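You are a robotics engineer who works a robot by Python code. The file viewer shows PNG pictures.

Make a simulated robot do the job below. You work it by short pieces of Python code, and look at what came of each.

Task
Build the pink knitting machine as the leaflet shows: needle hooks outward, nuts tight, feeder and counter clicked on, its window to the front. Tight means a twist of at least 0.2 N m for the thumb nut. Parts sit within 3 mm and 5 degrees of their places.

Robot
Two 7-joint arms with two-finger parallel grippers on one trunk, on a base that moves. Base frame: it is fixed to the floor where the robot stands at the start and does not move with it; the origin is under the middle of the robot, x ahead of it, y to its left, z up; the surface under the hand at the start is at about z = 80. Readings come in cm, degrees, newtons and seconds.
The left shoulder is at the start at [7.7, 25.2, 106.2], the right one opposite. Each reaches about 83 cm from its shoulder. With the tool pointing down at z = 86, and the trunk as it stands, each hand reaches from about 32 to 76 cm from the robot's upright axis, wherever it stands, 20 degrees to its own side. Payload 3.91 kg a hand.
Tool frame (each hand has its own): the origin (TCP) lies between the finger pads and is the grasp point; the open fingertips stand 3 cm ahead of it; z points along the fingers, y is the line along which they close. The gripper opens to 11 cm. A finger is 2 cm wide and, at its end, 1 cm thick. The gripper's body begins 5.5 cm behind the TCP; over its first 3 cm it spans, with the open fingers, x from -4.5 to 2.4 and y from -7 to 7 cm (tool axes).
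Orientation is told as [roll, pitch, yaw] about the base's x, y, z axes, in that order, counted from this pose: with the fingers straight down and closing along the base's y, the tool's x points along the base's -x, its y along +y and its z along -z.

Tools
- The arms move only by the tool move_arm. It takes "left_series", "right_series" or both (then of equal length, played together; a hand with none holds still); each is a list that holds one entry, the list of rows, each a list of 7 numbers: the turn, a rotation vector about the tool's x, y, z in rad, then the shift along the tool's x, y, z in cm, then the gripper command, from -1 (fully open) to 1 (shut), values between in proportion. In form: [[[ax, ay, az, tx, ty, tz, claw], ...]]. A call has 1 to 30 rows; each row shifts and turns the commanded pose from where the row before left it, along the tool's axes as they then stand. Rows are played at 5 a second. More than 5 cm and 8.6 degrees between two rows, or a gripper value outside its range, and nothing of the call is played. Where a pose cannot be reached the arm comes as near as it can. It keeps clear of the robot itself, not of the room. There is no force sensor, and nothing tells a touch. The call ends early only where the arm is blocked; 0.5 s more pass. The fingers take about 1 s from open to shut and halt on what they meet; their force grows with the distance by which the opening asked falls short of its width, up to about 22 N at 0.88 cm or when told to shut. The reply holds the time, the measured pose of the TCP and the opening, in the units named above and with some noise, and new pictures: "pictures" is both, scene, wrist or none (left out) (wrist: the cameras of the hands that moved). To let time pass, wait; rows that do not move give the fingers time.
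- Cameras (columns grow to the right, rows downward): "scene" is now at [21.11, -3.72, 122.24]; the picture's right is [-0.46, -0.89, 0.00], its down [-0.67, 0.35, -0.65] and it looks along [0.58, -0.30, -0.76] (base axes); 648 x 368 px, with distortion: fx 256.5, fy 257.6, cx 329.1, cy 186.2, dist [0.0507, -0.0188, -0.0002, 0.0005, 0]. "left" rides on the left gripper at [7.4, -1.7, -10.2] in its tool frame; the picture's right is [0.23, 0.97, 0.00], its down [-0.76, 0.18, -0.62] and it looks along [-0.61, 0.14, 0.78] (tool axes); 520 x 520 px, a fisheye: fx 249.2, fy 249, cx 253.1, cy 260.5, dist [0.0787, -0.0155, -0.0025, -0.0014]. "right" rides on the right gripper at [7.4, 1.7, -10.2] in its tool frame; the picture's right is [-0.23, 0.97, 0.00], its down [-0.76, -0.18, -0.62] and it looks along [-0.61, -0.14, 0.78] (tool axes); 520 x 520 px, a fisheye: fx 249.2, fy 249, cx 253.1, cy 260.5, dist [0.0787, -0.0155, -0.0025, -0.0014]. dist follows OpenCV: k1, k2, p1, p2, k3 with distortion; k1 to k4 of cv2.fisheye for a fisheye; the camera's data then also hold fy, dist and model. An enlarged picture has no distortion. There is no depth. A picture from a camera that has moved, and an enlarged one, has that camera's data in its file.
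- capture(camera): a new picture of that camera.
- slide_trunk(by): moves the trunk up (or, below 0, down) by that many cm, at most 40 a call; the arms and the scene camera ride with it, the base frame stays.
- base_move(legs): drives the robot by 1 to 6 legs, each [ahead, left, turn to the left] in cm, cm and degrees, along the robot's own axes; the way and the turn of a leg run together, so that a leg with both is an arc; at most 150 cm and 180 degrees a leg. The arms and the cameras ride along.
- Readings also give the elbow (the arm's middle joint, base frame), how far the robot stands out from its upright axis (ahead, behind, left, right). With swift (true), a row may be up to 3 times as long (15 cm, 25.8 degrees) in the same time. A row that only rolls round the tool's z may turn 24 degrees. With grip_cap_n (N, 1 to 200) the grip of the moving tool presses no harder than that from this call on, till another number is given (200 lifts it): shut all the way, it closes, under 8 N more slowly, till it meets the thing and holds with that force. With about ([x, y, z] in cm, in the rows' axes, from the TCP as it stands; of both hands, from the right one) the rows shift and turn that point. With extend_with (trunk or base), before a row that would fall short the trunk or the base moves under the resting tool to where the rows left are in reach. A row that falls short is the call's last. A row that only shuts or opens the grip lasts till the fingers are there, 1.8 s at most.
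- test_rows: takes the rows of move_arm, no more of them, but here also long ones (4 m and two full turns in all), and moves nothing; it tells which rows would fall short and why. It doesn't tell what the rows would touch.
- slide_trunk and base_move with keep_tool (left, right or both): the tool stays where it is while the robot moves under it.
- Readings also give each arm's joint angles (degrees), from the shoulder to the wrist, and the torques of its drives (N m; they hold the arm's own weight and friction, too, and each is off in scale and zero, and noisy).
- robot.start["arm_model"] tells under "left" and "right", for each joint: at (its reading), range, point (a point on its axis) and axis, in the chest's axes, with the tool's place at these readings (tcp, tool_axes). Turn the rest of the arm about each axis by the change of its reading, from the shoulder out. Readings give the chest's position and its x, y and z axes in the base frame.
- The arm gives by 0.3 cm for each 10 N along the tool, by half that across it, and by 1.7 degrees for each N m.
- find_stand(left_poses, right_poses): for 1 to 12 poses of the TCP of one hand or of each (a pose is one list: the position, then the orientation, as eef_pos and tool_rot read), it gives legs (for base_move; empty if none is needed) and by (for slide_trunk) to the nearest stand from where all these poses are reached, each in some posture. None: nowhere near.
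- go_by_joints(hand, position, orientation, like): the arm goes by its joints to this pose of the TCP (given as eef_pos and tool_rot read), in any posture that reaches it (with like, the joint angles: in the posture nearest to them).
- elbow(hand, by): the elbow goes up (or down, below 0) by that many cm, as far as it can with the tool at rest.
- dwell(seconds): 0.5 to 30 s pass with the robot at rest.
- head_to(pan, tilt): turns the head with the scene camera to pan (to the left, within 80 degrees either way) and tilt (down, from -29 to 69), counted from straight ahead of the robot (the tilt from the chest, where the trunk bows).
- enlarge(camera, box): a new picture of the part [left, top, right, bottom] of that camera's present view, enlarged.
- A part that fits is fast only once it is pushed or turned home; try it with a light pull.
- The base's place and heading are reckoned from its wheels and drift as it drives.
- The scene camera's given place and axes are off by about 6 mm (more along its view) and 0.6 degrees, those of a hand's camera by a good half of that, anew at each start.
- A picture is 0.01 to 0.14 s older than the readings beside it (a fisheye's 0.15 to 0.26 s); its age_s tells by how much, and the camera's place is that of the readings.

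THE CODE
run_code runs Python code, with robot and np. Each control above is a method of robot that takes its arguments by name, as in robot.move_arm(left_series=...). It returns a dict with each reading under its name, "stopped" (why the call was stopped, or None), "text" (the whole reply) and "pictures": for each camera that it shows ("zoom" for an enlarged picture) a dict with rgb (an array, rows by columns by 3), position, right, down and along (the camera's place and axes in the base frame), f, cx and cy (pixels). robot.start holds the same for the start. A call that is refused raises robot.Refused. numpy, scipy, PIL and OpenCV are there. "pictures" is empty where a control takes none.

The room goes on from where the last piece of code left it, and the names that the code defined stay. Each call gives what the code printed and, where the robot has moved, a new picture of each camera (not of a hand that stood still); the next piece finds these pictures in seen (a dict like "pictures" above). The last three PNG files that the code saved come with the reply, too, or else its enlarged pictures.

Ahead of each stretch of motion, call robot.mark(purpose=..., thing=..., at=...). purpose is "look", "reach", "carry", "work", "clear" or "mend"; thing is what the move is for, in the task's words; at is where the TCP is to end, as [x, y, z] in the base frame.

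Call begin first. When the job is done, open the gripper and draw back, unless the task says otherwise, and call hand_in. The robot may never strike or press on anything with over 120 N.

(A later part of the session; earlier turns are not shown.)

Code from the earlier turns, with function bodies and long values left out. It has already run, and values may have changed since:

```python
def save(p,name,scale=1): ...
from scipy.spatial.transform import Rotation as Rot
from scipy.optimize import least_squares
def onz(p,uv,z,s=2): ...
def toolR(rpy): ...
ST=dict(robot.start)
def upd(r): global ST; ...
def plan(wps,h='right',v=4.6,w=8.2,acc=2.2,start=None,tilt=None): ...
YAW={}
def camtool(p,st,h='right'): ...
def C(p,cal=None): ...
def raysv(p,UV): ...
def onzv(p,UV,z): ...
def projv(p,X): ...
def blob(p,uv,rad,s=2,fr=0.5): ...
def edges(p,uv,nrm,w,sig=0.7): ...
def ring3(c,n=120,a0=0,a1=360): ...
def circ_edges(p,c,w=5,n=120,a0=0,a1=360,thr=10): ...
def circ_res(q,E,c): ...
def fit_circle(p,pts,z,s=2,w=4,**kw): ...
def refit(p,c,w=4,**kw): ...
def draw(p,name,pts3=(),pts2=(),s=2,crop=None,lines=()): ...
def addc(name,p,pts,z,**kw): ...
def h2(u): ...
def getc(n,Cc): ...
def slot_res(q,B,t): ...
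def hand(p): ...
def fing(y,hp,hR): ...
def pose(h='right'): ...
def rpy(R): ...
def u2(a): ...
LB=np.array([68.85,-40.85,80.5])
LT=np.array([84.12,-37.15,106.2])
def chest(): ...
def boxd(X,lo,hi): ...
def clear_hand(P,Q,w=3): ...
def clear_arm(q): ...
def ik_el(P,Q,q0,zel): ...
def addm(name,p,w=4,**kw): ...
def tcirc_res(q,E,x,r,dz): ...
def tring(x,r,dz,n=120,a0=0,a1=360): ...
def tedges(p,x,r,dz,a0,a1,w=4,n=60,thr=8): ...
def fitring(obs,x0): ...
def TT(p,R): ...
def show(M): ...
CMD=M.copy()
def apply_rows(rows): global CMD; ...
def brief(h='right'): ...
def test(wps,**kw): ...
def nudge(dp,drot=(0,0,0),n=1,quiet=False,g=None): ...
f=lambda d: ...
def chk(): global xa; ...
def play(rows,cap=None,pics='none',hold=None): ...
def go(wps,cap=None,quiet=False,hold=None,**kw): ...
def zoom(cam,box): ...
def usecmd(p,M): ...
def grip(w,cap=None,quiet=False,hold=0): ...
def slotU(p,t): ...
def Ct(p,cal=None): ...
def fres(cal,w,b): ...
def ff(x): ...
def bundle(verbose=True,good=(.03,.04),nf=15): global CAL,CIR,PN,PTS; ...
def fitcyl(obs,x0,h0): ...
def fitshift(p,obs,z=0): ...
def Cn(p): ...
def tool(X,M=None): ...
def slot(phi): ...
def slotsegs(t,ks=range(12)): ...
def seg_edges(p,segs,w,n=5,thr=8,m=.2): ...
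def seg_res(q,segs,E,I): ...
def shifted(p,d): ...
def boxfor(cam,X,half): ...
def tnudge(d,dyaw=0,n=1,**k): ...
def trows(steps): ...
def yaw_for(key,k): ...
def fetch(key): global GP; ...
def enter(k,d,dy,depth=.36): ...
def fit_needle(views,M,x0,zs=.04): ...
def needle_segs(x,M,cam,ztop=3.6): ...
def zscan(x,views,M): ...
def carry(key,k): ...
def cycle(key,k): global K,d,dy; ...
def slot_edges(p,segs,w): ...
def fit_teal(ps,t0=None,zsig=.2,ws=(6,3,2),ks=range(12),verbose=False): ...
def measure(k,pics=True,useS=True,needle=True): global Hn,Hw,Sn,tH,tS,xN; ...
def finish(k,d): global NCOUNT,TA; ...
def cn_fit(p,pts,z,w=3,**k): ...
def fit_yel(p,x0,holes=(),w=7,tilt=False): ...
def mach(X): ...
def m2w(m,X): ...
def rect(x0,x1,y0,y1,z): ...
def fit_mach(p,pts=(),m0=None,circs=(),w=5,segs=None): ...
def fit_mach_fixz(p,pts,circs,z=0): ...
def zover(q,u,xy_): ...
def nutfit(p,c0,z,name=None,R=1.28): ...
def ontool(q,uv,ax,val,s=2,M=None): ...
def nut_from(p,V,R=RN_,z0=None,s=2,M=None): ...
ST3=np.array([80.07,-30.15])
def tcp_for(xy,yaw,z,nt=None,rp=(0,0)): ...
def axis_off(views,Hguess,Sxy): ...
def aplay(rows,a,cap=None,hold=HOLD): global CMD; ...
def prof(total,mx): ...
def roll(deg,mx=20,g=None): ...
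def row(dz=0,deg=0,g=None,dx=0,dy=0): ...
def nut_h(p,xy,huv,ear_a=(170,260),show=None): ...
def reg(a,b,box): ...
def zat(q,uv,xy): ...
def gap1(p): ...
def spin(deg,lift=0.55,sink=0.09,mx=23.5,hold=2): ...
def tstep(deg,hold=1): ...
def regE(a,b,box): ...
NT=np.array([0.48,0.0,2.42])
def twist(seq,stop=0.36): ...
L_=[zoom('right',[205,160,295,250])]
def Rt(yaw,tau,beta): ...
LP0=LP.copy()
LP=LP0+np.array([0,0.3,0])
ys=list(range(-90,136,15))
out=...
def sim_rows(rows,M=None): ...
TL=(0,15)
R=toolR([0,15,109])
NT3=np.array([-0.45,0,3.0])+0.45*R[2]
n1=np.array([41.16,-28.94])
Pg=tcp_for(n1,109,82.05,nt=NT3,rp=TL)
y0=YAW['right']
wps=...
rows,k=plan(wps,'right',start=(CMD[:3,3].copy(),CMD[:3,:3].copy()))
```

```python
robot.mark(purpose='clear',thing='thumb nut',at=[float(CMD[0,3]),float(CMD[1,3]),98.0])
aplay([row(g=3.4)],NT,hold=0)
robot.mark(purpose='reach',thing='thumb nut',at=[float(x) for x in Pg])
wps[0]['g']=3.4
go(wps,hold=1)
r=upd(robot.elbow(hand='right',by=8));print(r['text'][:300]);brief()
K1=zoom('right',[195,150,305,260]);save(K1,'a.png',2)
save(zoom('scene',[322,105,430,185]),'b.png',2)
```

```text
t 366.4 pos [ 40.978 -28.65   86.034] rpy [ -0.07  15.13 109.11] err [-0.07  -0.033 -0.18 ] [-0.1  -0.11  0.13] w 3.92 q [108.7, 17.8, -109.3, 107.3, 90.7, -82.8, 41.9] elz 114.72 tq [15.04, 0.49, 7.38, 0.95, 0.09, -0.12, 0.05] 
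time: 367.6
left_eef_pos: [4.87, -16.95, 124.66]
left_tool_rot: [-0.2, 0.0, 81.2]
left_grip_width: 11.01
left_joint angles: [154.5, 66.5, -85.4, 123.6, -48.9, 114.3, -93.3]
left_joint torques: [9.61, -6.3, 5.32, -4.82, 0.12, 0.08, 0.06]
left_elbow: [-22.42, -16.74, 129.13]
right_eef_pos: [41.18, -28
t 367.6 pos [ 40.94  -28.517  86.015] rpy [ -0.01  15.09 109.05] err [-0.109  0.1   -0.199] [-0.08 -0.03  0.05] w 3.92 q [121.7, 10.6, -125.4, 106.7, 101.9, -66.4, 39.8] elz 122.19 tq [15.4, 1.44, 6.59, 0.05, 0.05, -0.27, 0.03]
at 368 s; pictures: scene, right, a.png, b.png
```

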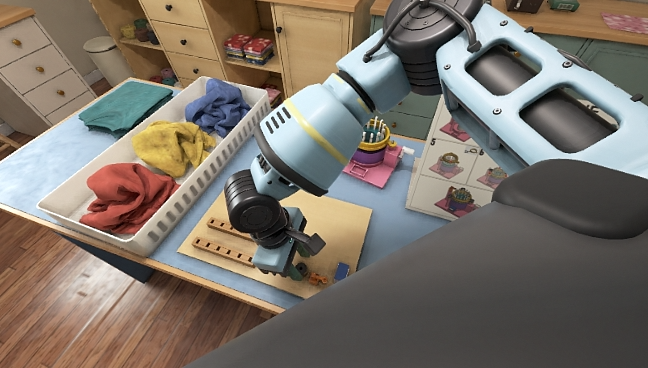

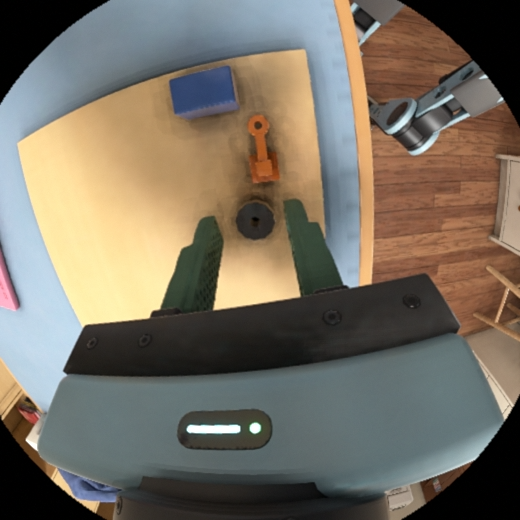

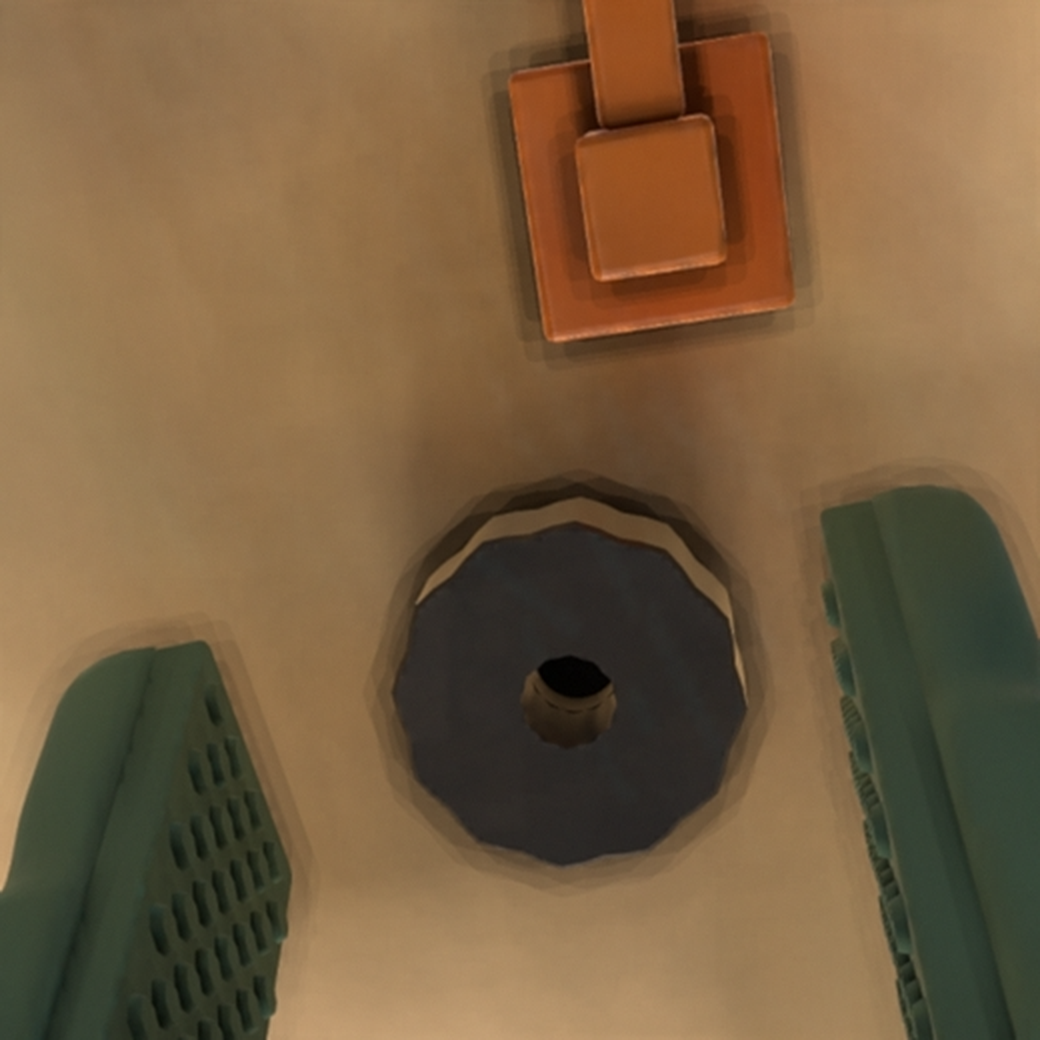

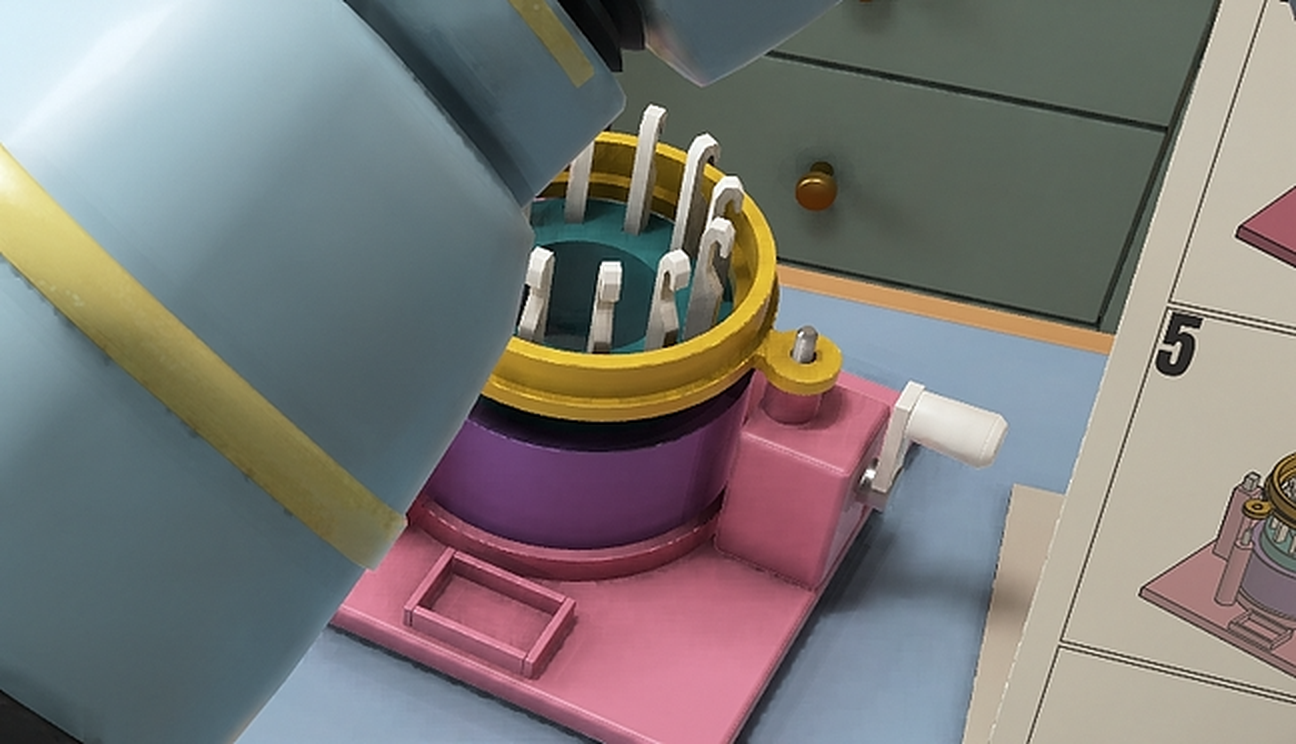

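```python
FV2=zoom('right',[160,55,300,195]);save(FV2,'b.png',2)
c,ph,e=nut_from(K1,[(747,703),(729,615),(667,549),(577,522),(486,541),(418,604),(394,690),(414,777),(474,841),(563,866),(651,847),(717,787)],R=1.277,z0=82.3);print(c,ph,e,tool(c))
Pg=tcp_for(c[:2],109,c[2],nt=NT3,rp=TL);print(Pg,Pg-CMD[:3,3])
```

```text
[ 41.113 -29.125  82.27 ] 4.782530670824932 0.8555458234497443 [-0.536  0.104  3.94 ]
[ 41.002 -28.802  84.834] [-0.047 -0.185 -1.38 ]
at 368 s; pictures: b.png
```

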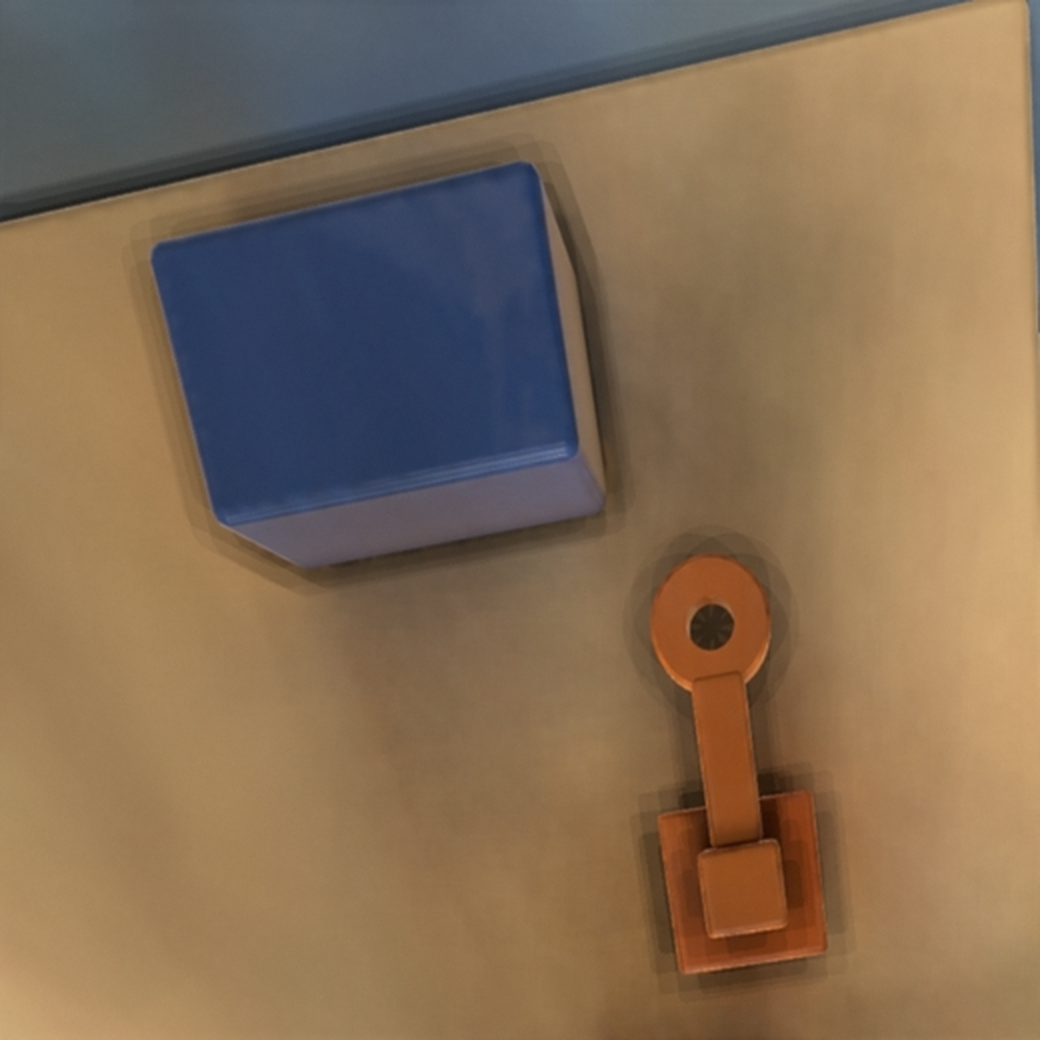

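```python
go([dict(dp=[-0.047,-0.185,-1.33],yaw=109,rp=TL,g=3.3)],hold=1,quiet=True)
grip(1.8,hold=1)
K2=zoom('right',[205,170,295,260]);save(K2,'a.png',2)
for yaw in (90,95,100,105):
    print(yaw,[round(min(clear_hand(tcp_for(ST3,yaw,z,nt=NT3,rp=TL),toolR([0,15,yaw]),2.5).values()),1) for z in (95,93.6,92,91,89.85,89.45)])
```

```text
t 369.2 pos [ 40.844 -28.807  84.981] rpy [  0.07  15.11 108.99] err [-0.158 -0.005  0.097] [-0.13  0.03 -0.03] w 2.48 q [120.2, 10.3, -126.0, 106.1, 100.4, -65.6, 40.3] elz 121.09 tq [15.22, 0.63, 6.26, 0.14, 0.08, -0.21, 0.07] 
90 [np.float64(5.1), np.float64(4.4), np.float64(3.6), np.float64(3.2), np.float64(2.7), np.float64(2.5)]
95 [np.float64(4.7), np.float64(4.0), np.float64(3.2), np.float64(2.8), np.float64(2.3), np.float64(2.1)]
100 [np.float64(4.4), np.float64(3.5), np.float64(2.8), np.float64(2.3), np.float64(1.8), np.float64(1.7)]
105 [np.float64(4.0), np.float64(3.2), np.float64(2.4), np.float64(1.9), np.float64(1.4), np.float64(1.3)]
at 369 s; pictures: scene, right, a.png
```

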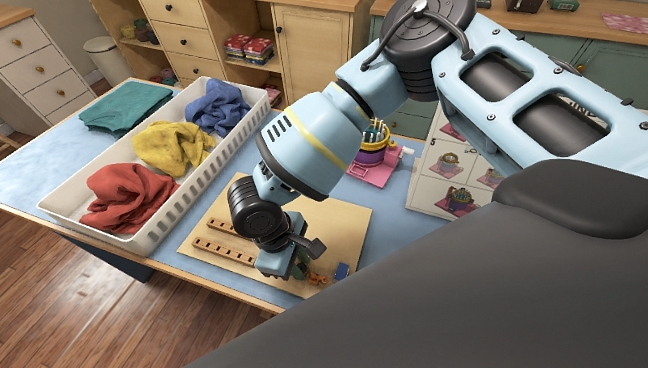

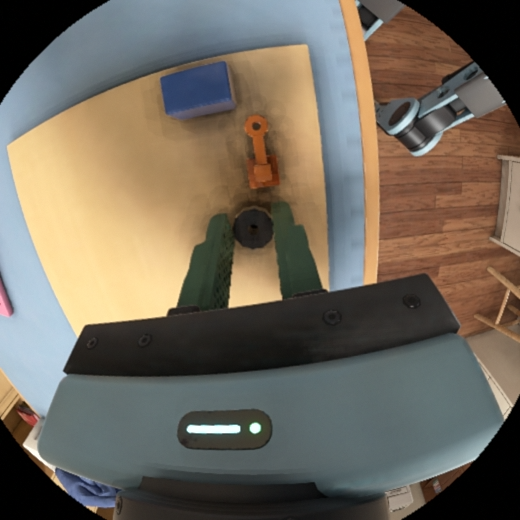

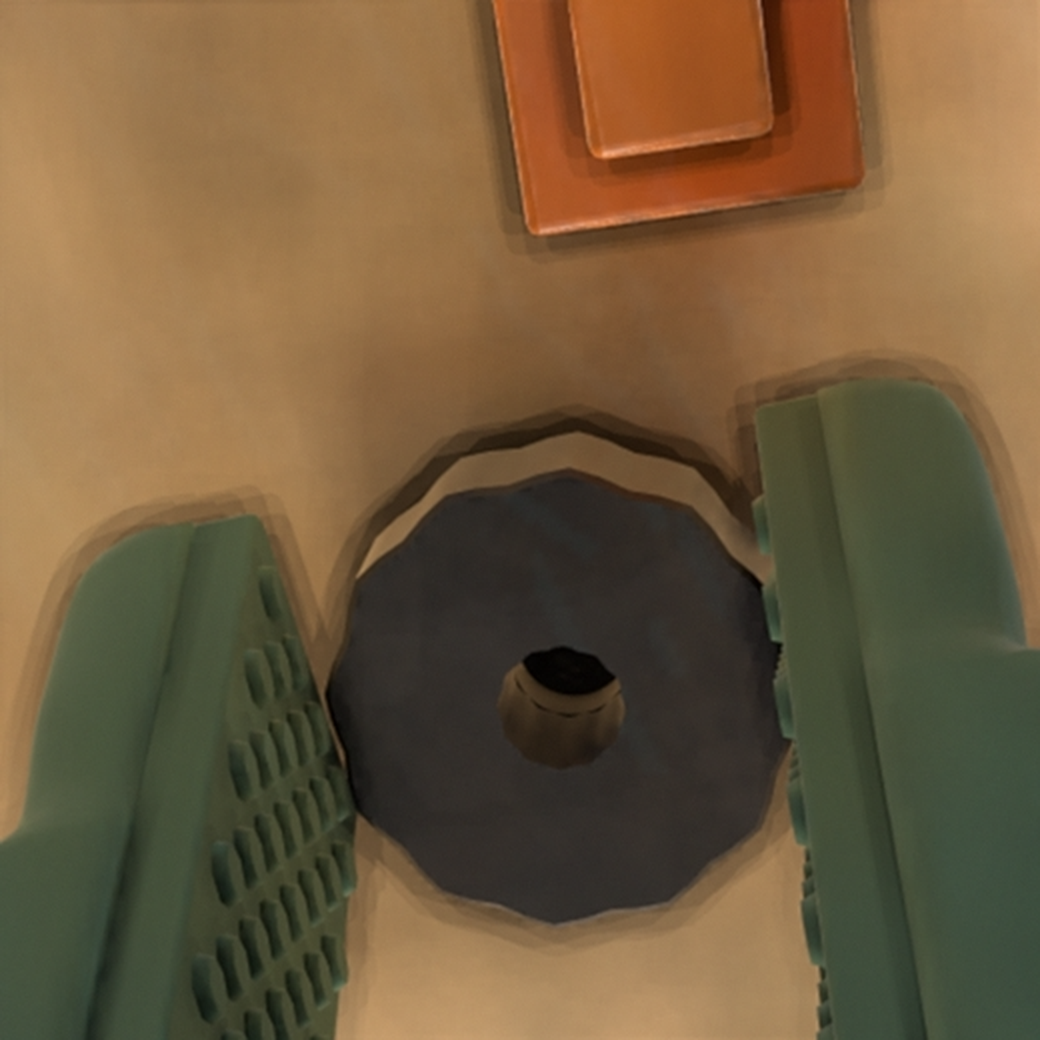

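```python
c,ph,e=nut_from(K2,[(570,469),(690,506),(449,492),(356,580),(328,695),(357,810),(442,891),(556,924),(669,900),(757,828)],R=1.277,z0=82.3);print(c,ph,e,tool(c))
NT=tool(c)
P=tcp_for(ST3+1.0*u2(100),100,93.7,nt=NT,rp=TL);print(P)
wps=[dict(dp=[0,0.5,7],yaw=108,rp=TL,b=3.5),dict(p=[64,-27.5,98.3],yaw=103,rp=TL,b=10),dict(p=[P[0]-3,P[1],98],yaw=100,rp=TL,b=2.0),dict(p=P,yaw=100,rp=TL,v=3)]
test(wps)
rows,k=plan(wps,'right',start=(CMD[:3,3].copy(),CMD[:3,:3].copy()));out=[]
for M in sim_rows(rows):
    q_,err,el=ik_el(M[:3,3],M[:3,:3],np.array([120,40,-126,90,100,-66,10.]),123);out.append((M[:3,3].round(1).tolist(),round(min(clear_hand(M[:3,3],M[:3,:3]).values()),1),round(clear_arm(q_),1)))
for o in out:print(o)
```

```text
[ 41.086 -29.128  82.161] 4.8049558164791515 0.8420953253183385 [-0.381  0.026  2.717]
Traceback (most recent call last):
  File "code155", line 4, in <module>
    P=tcp_for(ST3+1.0*u2(100),100,93.7,nt=NT,rp=TL);print(P)
              ~~~^~~~~~~~~~~~
ValueError: operands could not be broadcast together with shapes (2,) (3,)
at 369 s; pictures: none, as the robot has not moved
```

```python
NT=np.array([-0.39,0.02,2.73])
P=tcp_for(ST3+1.0*u2(100)[:2],100,93.7,nt=NT,rp=TL);print(P)
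wps=[dict(dp=[0,0.5,7],yaw=108,rp=TL,b=3.5),dict(p=[64,-27.5,98.3],yaw=103,rp=TL,b=10),dict(p=[P[0]-3,P[1],98.2],yaw=100,rp=TL,b=2.0),dict(p=P,yaw=100,rp=TL,v=3)]
test(wps)
rows,k=plan(wps,'right',start=(CMD[:3,3].copy(),CMD[:3,:3].copy()));out=[]
for M in sim_rows(rows):
    q_,err,el=ik_el(M[:3,3],M[:3,:3],np.array([120,40,-126,90,100,-66,10.]),123);out.append((M[:3,3].round(1).tolist(),round(min(clear_hand(M[:3,3],M[:3,:3]).values()),1),round(clear_arm(q_),1)))
for o in out:print(o)
```

```text
[ 79.859 -28.837  96.438]
12 every row is in reach
([41.0, -28.7, 86.3], np.float64(27.7), 21.8)
([41.2, -28.5, 89.8], np.float64(29.1), 20.5)
([44.2, -28.2, 92.8], np.float64(28.0), 18.4)
([48.6, -28.0, 94.0], np.float64(25.0), 16.9)
([53.0, -27.9, 95.2], np.float64(22.1), 16.0)
([57.4, -27.8, 96.4], np.float64(19.2), 15.5)
([61.8, -27.7, 97.4], np.float64(16.3), 14.8)
([66.3, -27.9, 98.0], np.float64(13.4), 13.0)
([70.8, -28.2, 98.2], np.float64(10.6), 11.0)
([75.4, -28.7, 98.2], np.float64(8.4), 8.9)
([78.7, -28.8, 97.1], np.float64(5.4), 7.0)
([79.9, -28.8, 96.4], np.float64(4.1), 6.2)
at 369 s; pictures: scene
```

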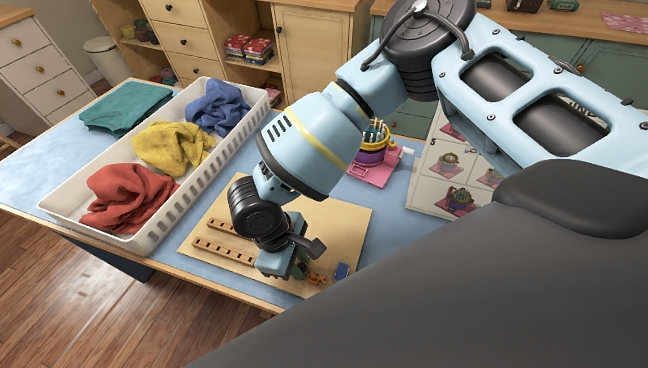

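```python
robot.mark(purpose='carry',thing='thumb nut',at=[float(x) for x in tcp_for(ST3,100,89.85,nt=NT,rp=TL)])
go(wps)
K3=zoom('right',[195,150,305,260]);save(K3,'a.png',2)
Sz=zoom('scene',[370,118,410,155]);save(Sz,'b.png',2)
save(zoom('scene',[350,20,520,160]),'c.png',2)
print(clear_arm(np.array(ST['right_joint angles'])))
```

```text
t 372.3 pos [ 79.645 -28.547  96.276] rpy [ -0.06  15.22 100.2 ] err [-0.214  0.29  -0.162] [-0.21 -0.1   0.22] w 2.48 q [125.4, 45.0, -120.6, 72.5, 101.9, -87.9, -15.4] elz 122.96 tq [16.75, -2.39, 6.62, -1.44, -0.09, -0.24, 0.0] 
6.228804908065129
at 372 s; pictures: scene, right, a.png, b.png, c.png
```

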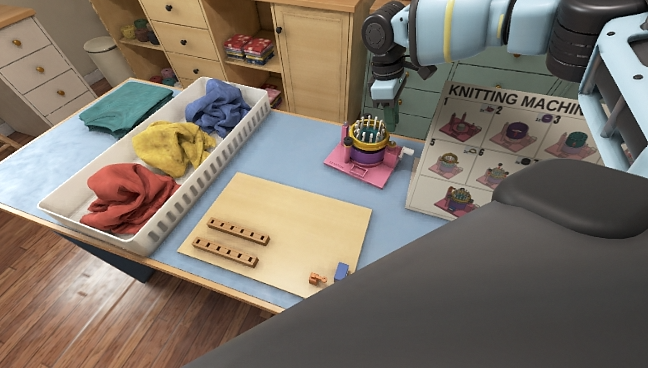

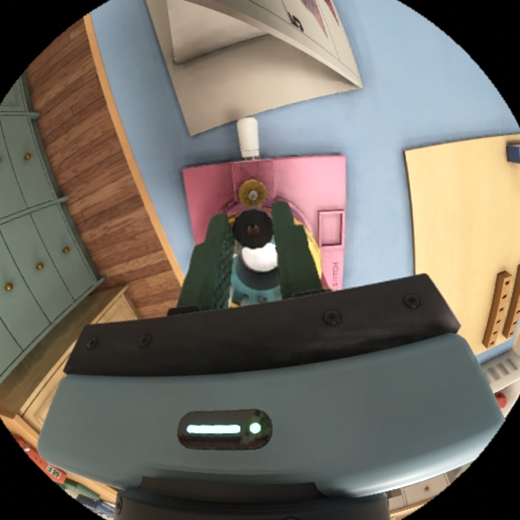

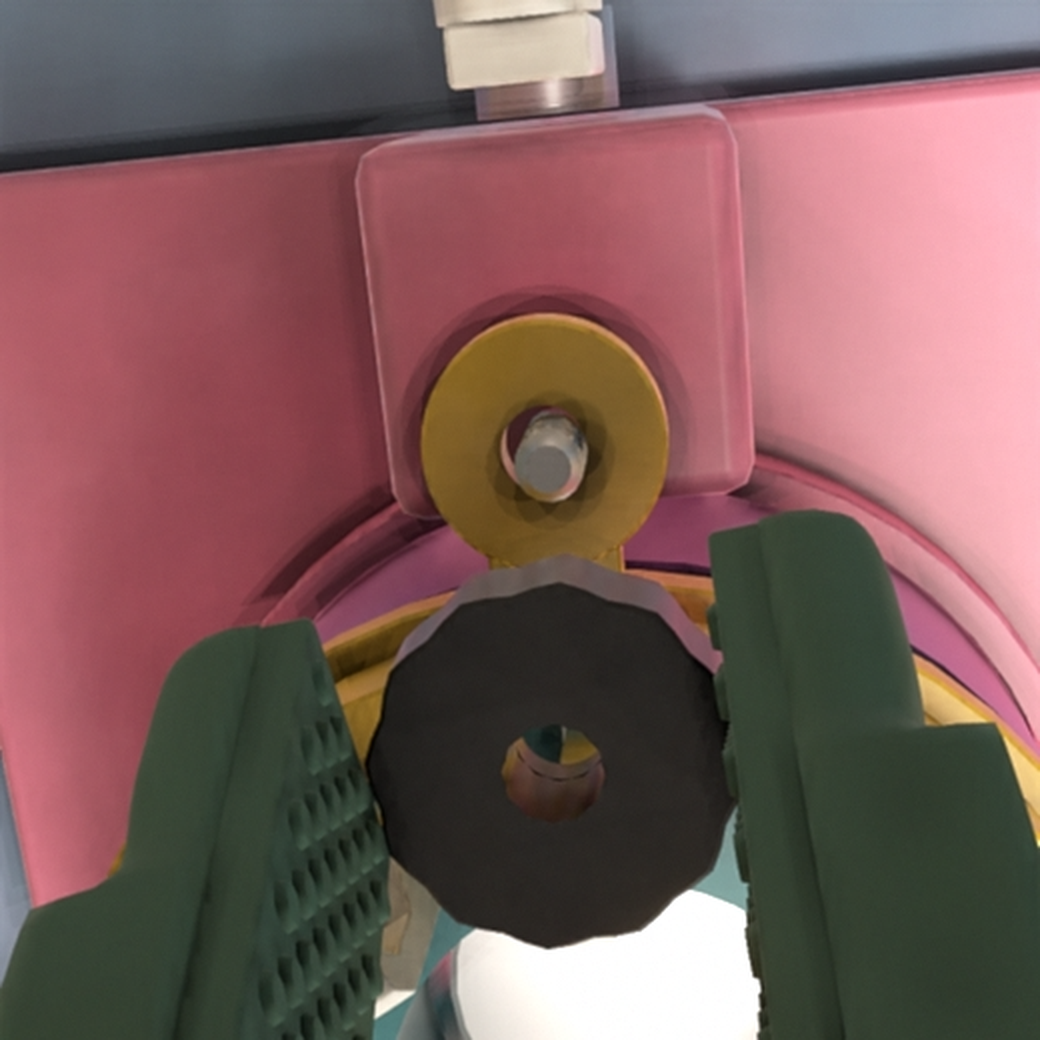

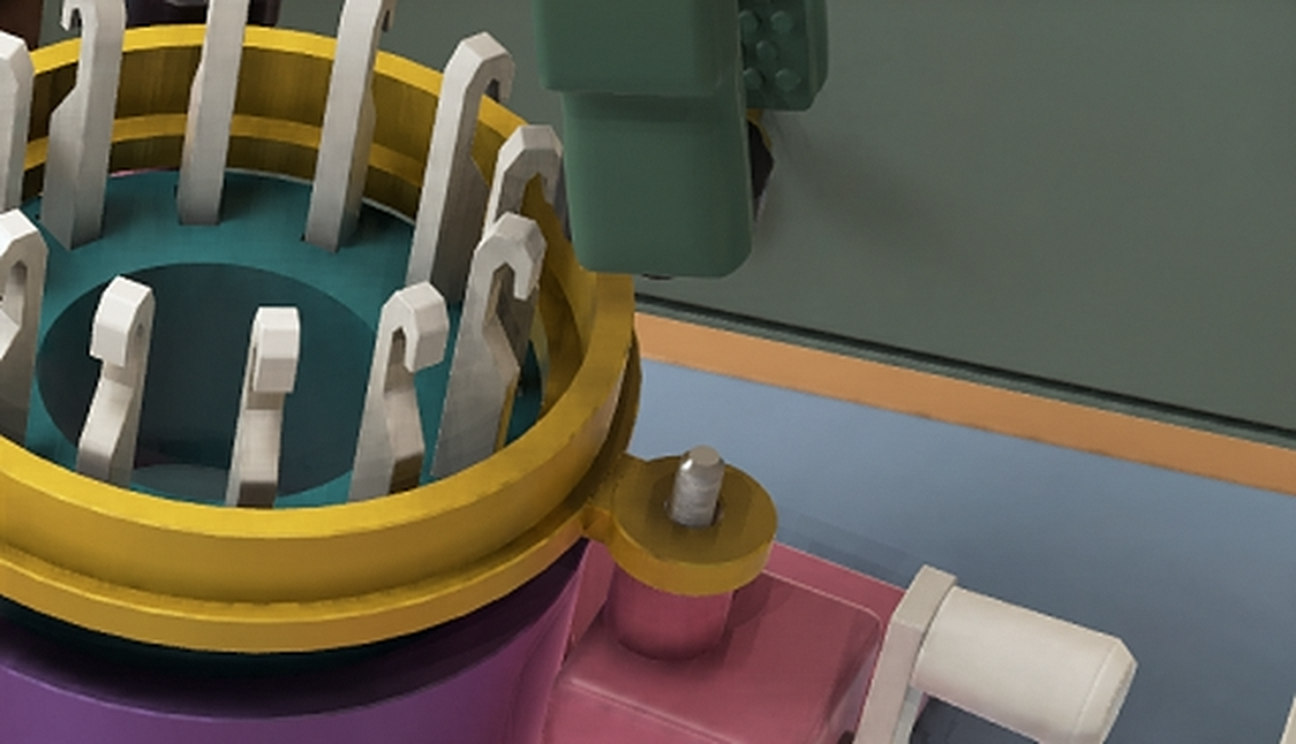

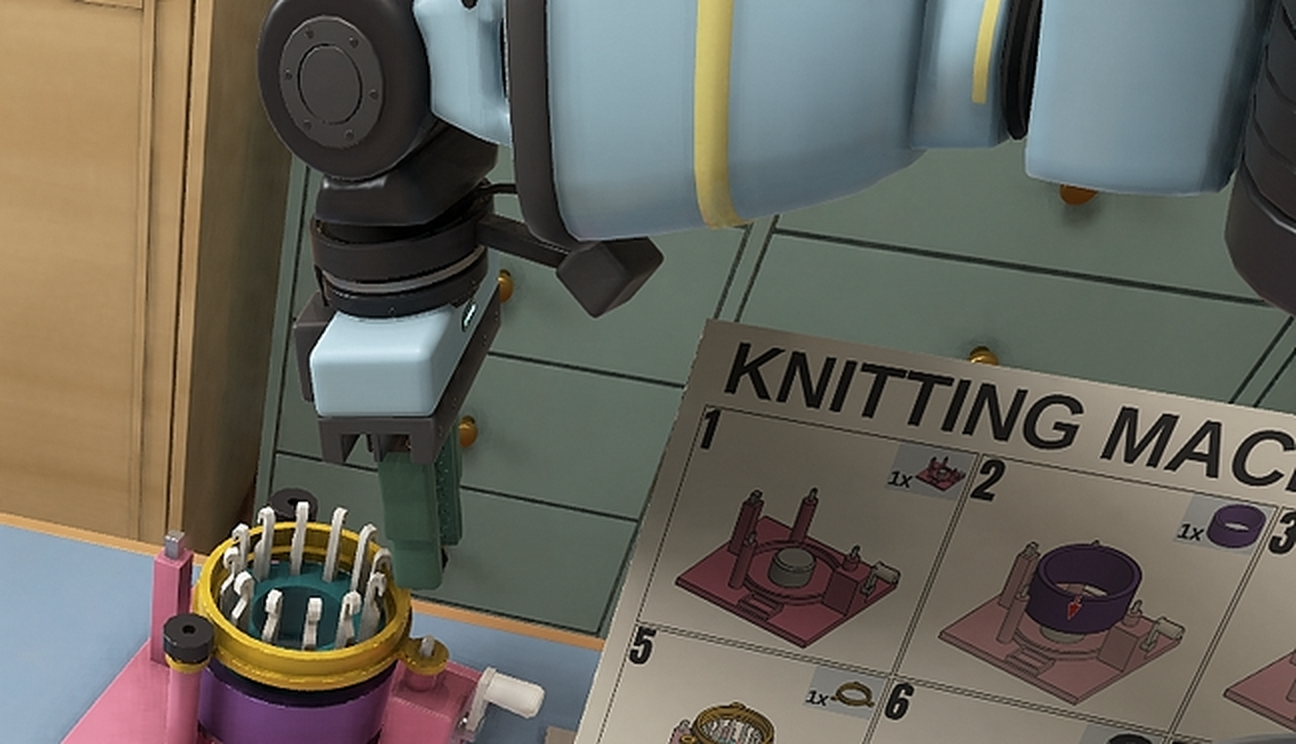

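```python
S_=onz(C(K3),(543,468),89.25);H_=CMD[:3,3]+CMD[:3,:3]@ontool(C(K3),(553,773),2,2.73);print(S_,H_,tool(H_))
NT=tool(H_);d=S_-H_
go([dict(dp=[d[0],d[1],-0.9],yaw=100,rp=TL,b=0.5),dict(dp=[0,0,-1.85],yaw=100,rp=TL,v=1.5)])
K4=zoom('right',[195,150,305,260]);save(K4,'a.png',2)
Sz2=zoom('scene',[370,118,410,155]);save(Sz2,'b.png',2)
```

```text
[ 80.177 -30.454  89.25 ] [ 79.904 -29.157  93.698] [-0.397  0.012  2.73 ]
t 373.6 pos [ 79.906 -29.85   93.689] rpy [  0.13  15.11 100.33] err [-0.226  0.283  0.001] [-0.13  0.1   0.3 ] w 2.48 q [124.8, 47.7, -120.5, 75.5, 100.0, -86.1, -14.4] elz 121.46 tq [16.29, -2.19, 6.63, -1.26, -0.07, -0.28, 0.01]
at 374 s; pictures: scene, right, a.png, b.png
```

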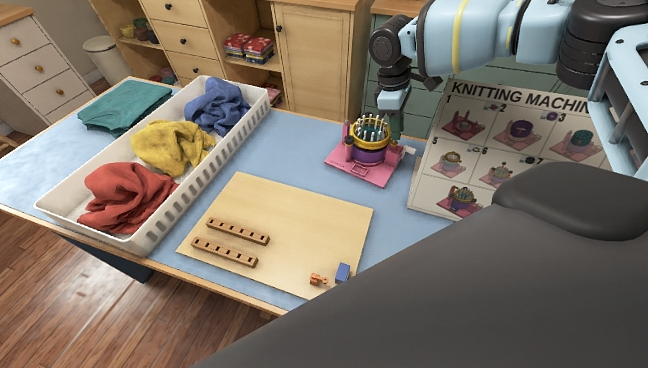

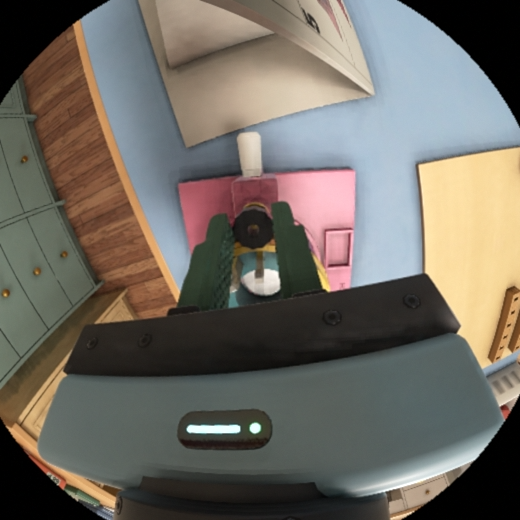

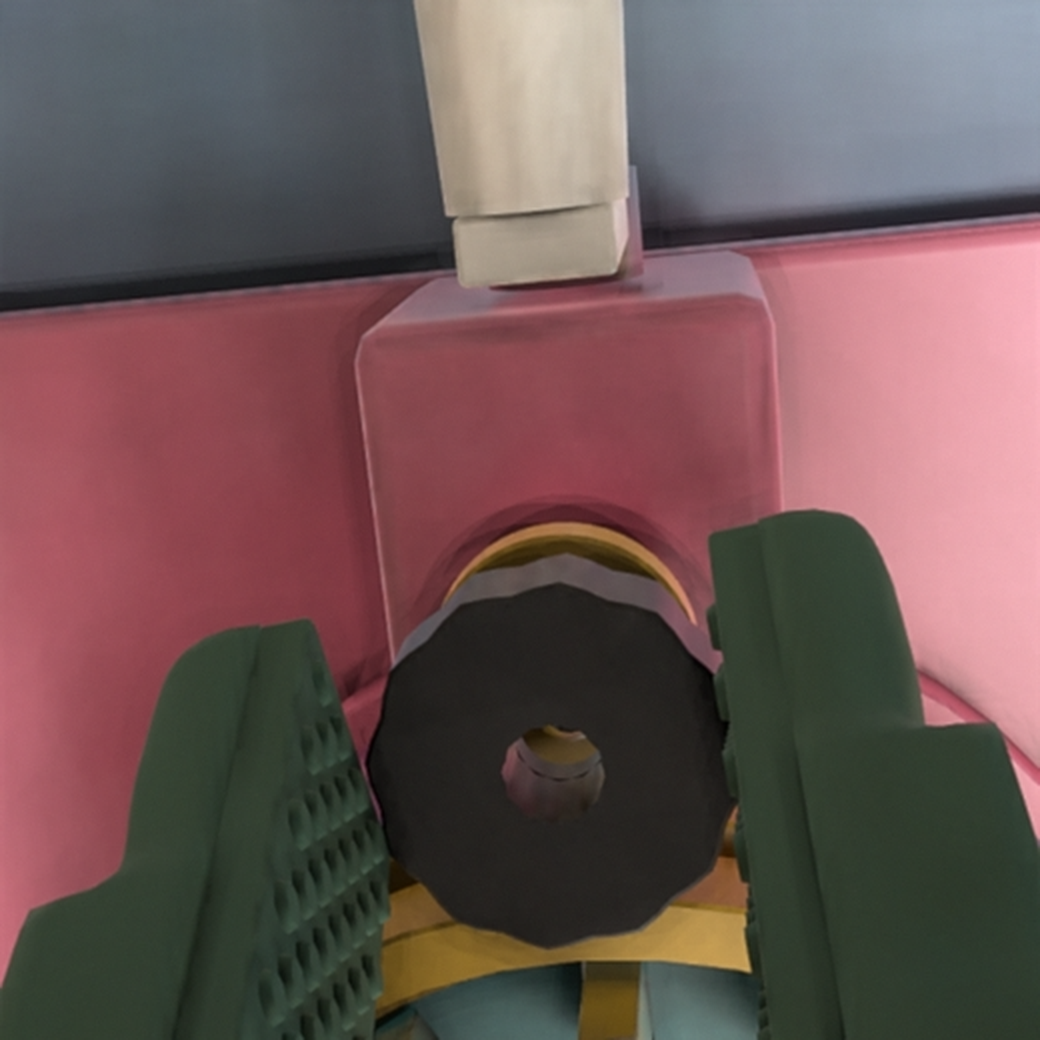

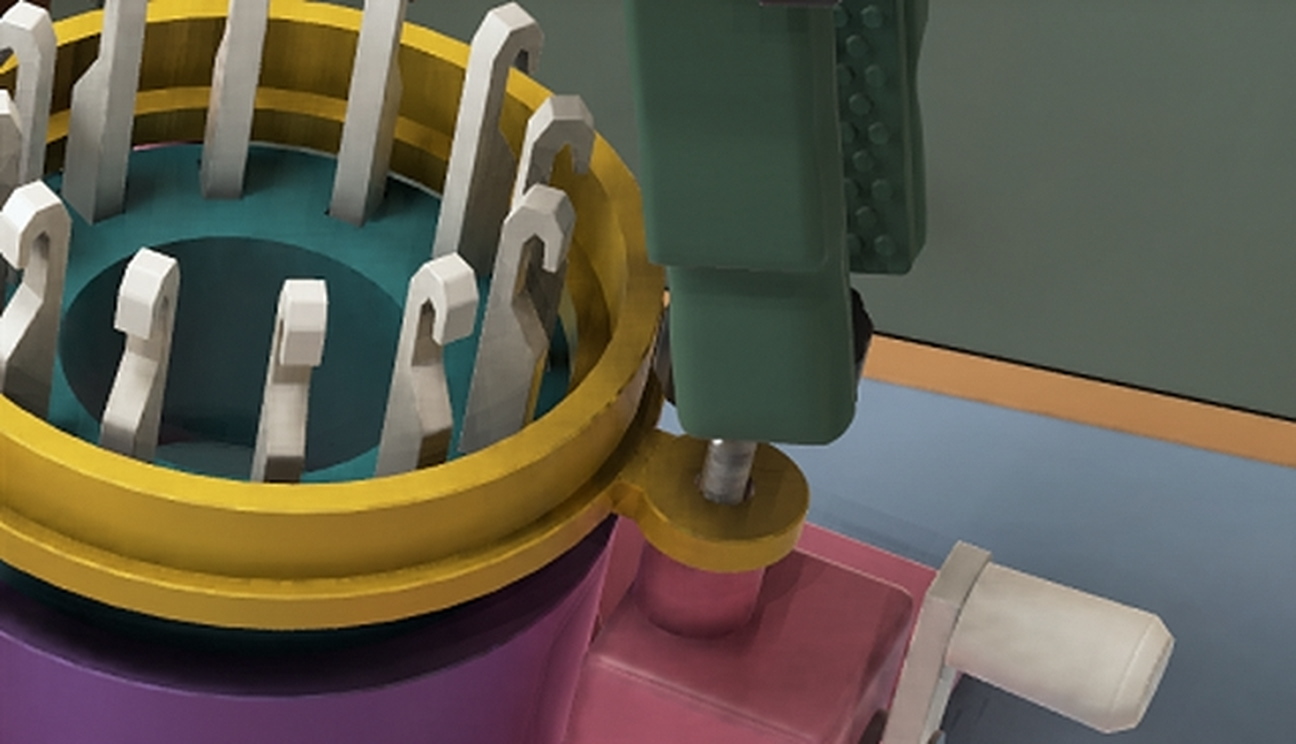

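```python
c3,E3=fit_circle(K3,[(545,316),(667,440),(423,440),(630,350),(460,350)],88.25,a0=200,a1=360);print(c3,len(E3))
r_=c3[3];q=C(K4)
pts=np.array([(458,592),(480,565),(515,544),(563,535),(610,543),(650,567),(680,603)],float)
for z in (88.09,88.25):
    X=onzv(q,(pts+.5)/2-.5,z);s=least_squares(lambda c:np.linalg.norm(X[:,:2]-c,axis=1)-r_,c3[:2]);print(z,s.x-c3[:2],s.fun.round(2))
d=axis_off([(Sz2,(764,335),[(733,445),(725,492)])],None,ST3)
# gearbox corners as a second check
for a,b in [((358,175),(357,362)),((735,128),(773,322))]:print(onz(C(K4),b,86.1)-onz(C(K3),a,86.2))
```

```text
[ 80.206 -30.504  88.25    1.088] 116
88.09 [0.035 0.108] [-0.03  0.    0.01  0.01  0.01 -0.01 -0.02]
88.25 [0.026 0.079] [-0.03 -0.    0.01  0.01  0.01 -0.01 -0.02]
scene az 16.1 offsets [ 0.038 -0.01 ]
[ 0.027  0.066 -0.1  ]
[ 0.027  0.131 -0.1  ]
at 374 s; pictures: none, as the robot has not moved
```

```python
go([dict(dp=[0.02,0.05,-0.3],yaw=100,rp=TL),dict(dp=[0,0,-0.95],yaw=100,rp=TL,v=0.4)],hold=2)
K5=zoom('right',[195,150,305,260]);save(K5,'a.png',2)
Sz3=zoom('scene',[370,118,410,155]);save(Sz3,'b.png',2)
save(zoom('scene',[390,40,480,115]),'c.png',2)
print(clear_arm(np.array(ST['right_joint angles'])))
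for y in (85,70,55,40,25,10):
    R=toolR([0,15,y]);P=tcp_for(ST3,y,89.85,nt=NT,rp=TL);q_,err,el=ik_el(P,R,np.array(ST['right_joint angles']),ST['right_elbow'][2]);print(y,round(min(clear_hand(P,R,2.5).values()),1),round(clear_arm(q_),1))
```

```text
t 374.7 pos [ 79.946 -29.795  92.514] rpy [  0.08  15.19 100.23] err [-0.206  0.288  0.076] [-0.2   0.04  0.21] w 2.48 q [123.2, 47.2, -120.3, 74.5, 99.7, -85.2, -14.6] elz 120.48 tq [15.1, -1.94, 5.67, -1.48, -0.42, 0.33, 0.05] 
3.105622190173889
85 3.2 2.7
70 4.4 2.1
55 4.4 1.5
40 2.9 0.8
25 1.6 0.3
10 1.1 0.2
at 375 s; pictures: scene, right, a.png, b.png, c.png
```

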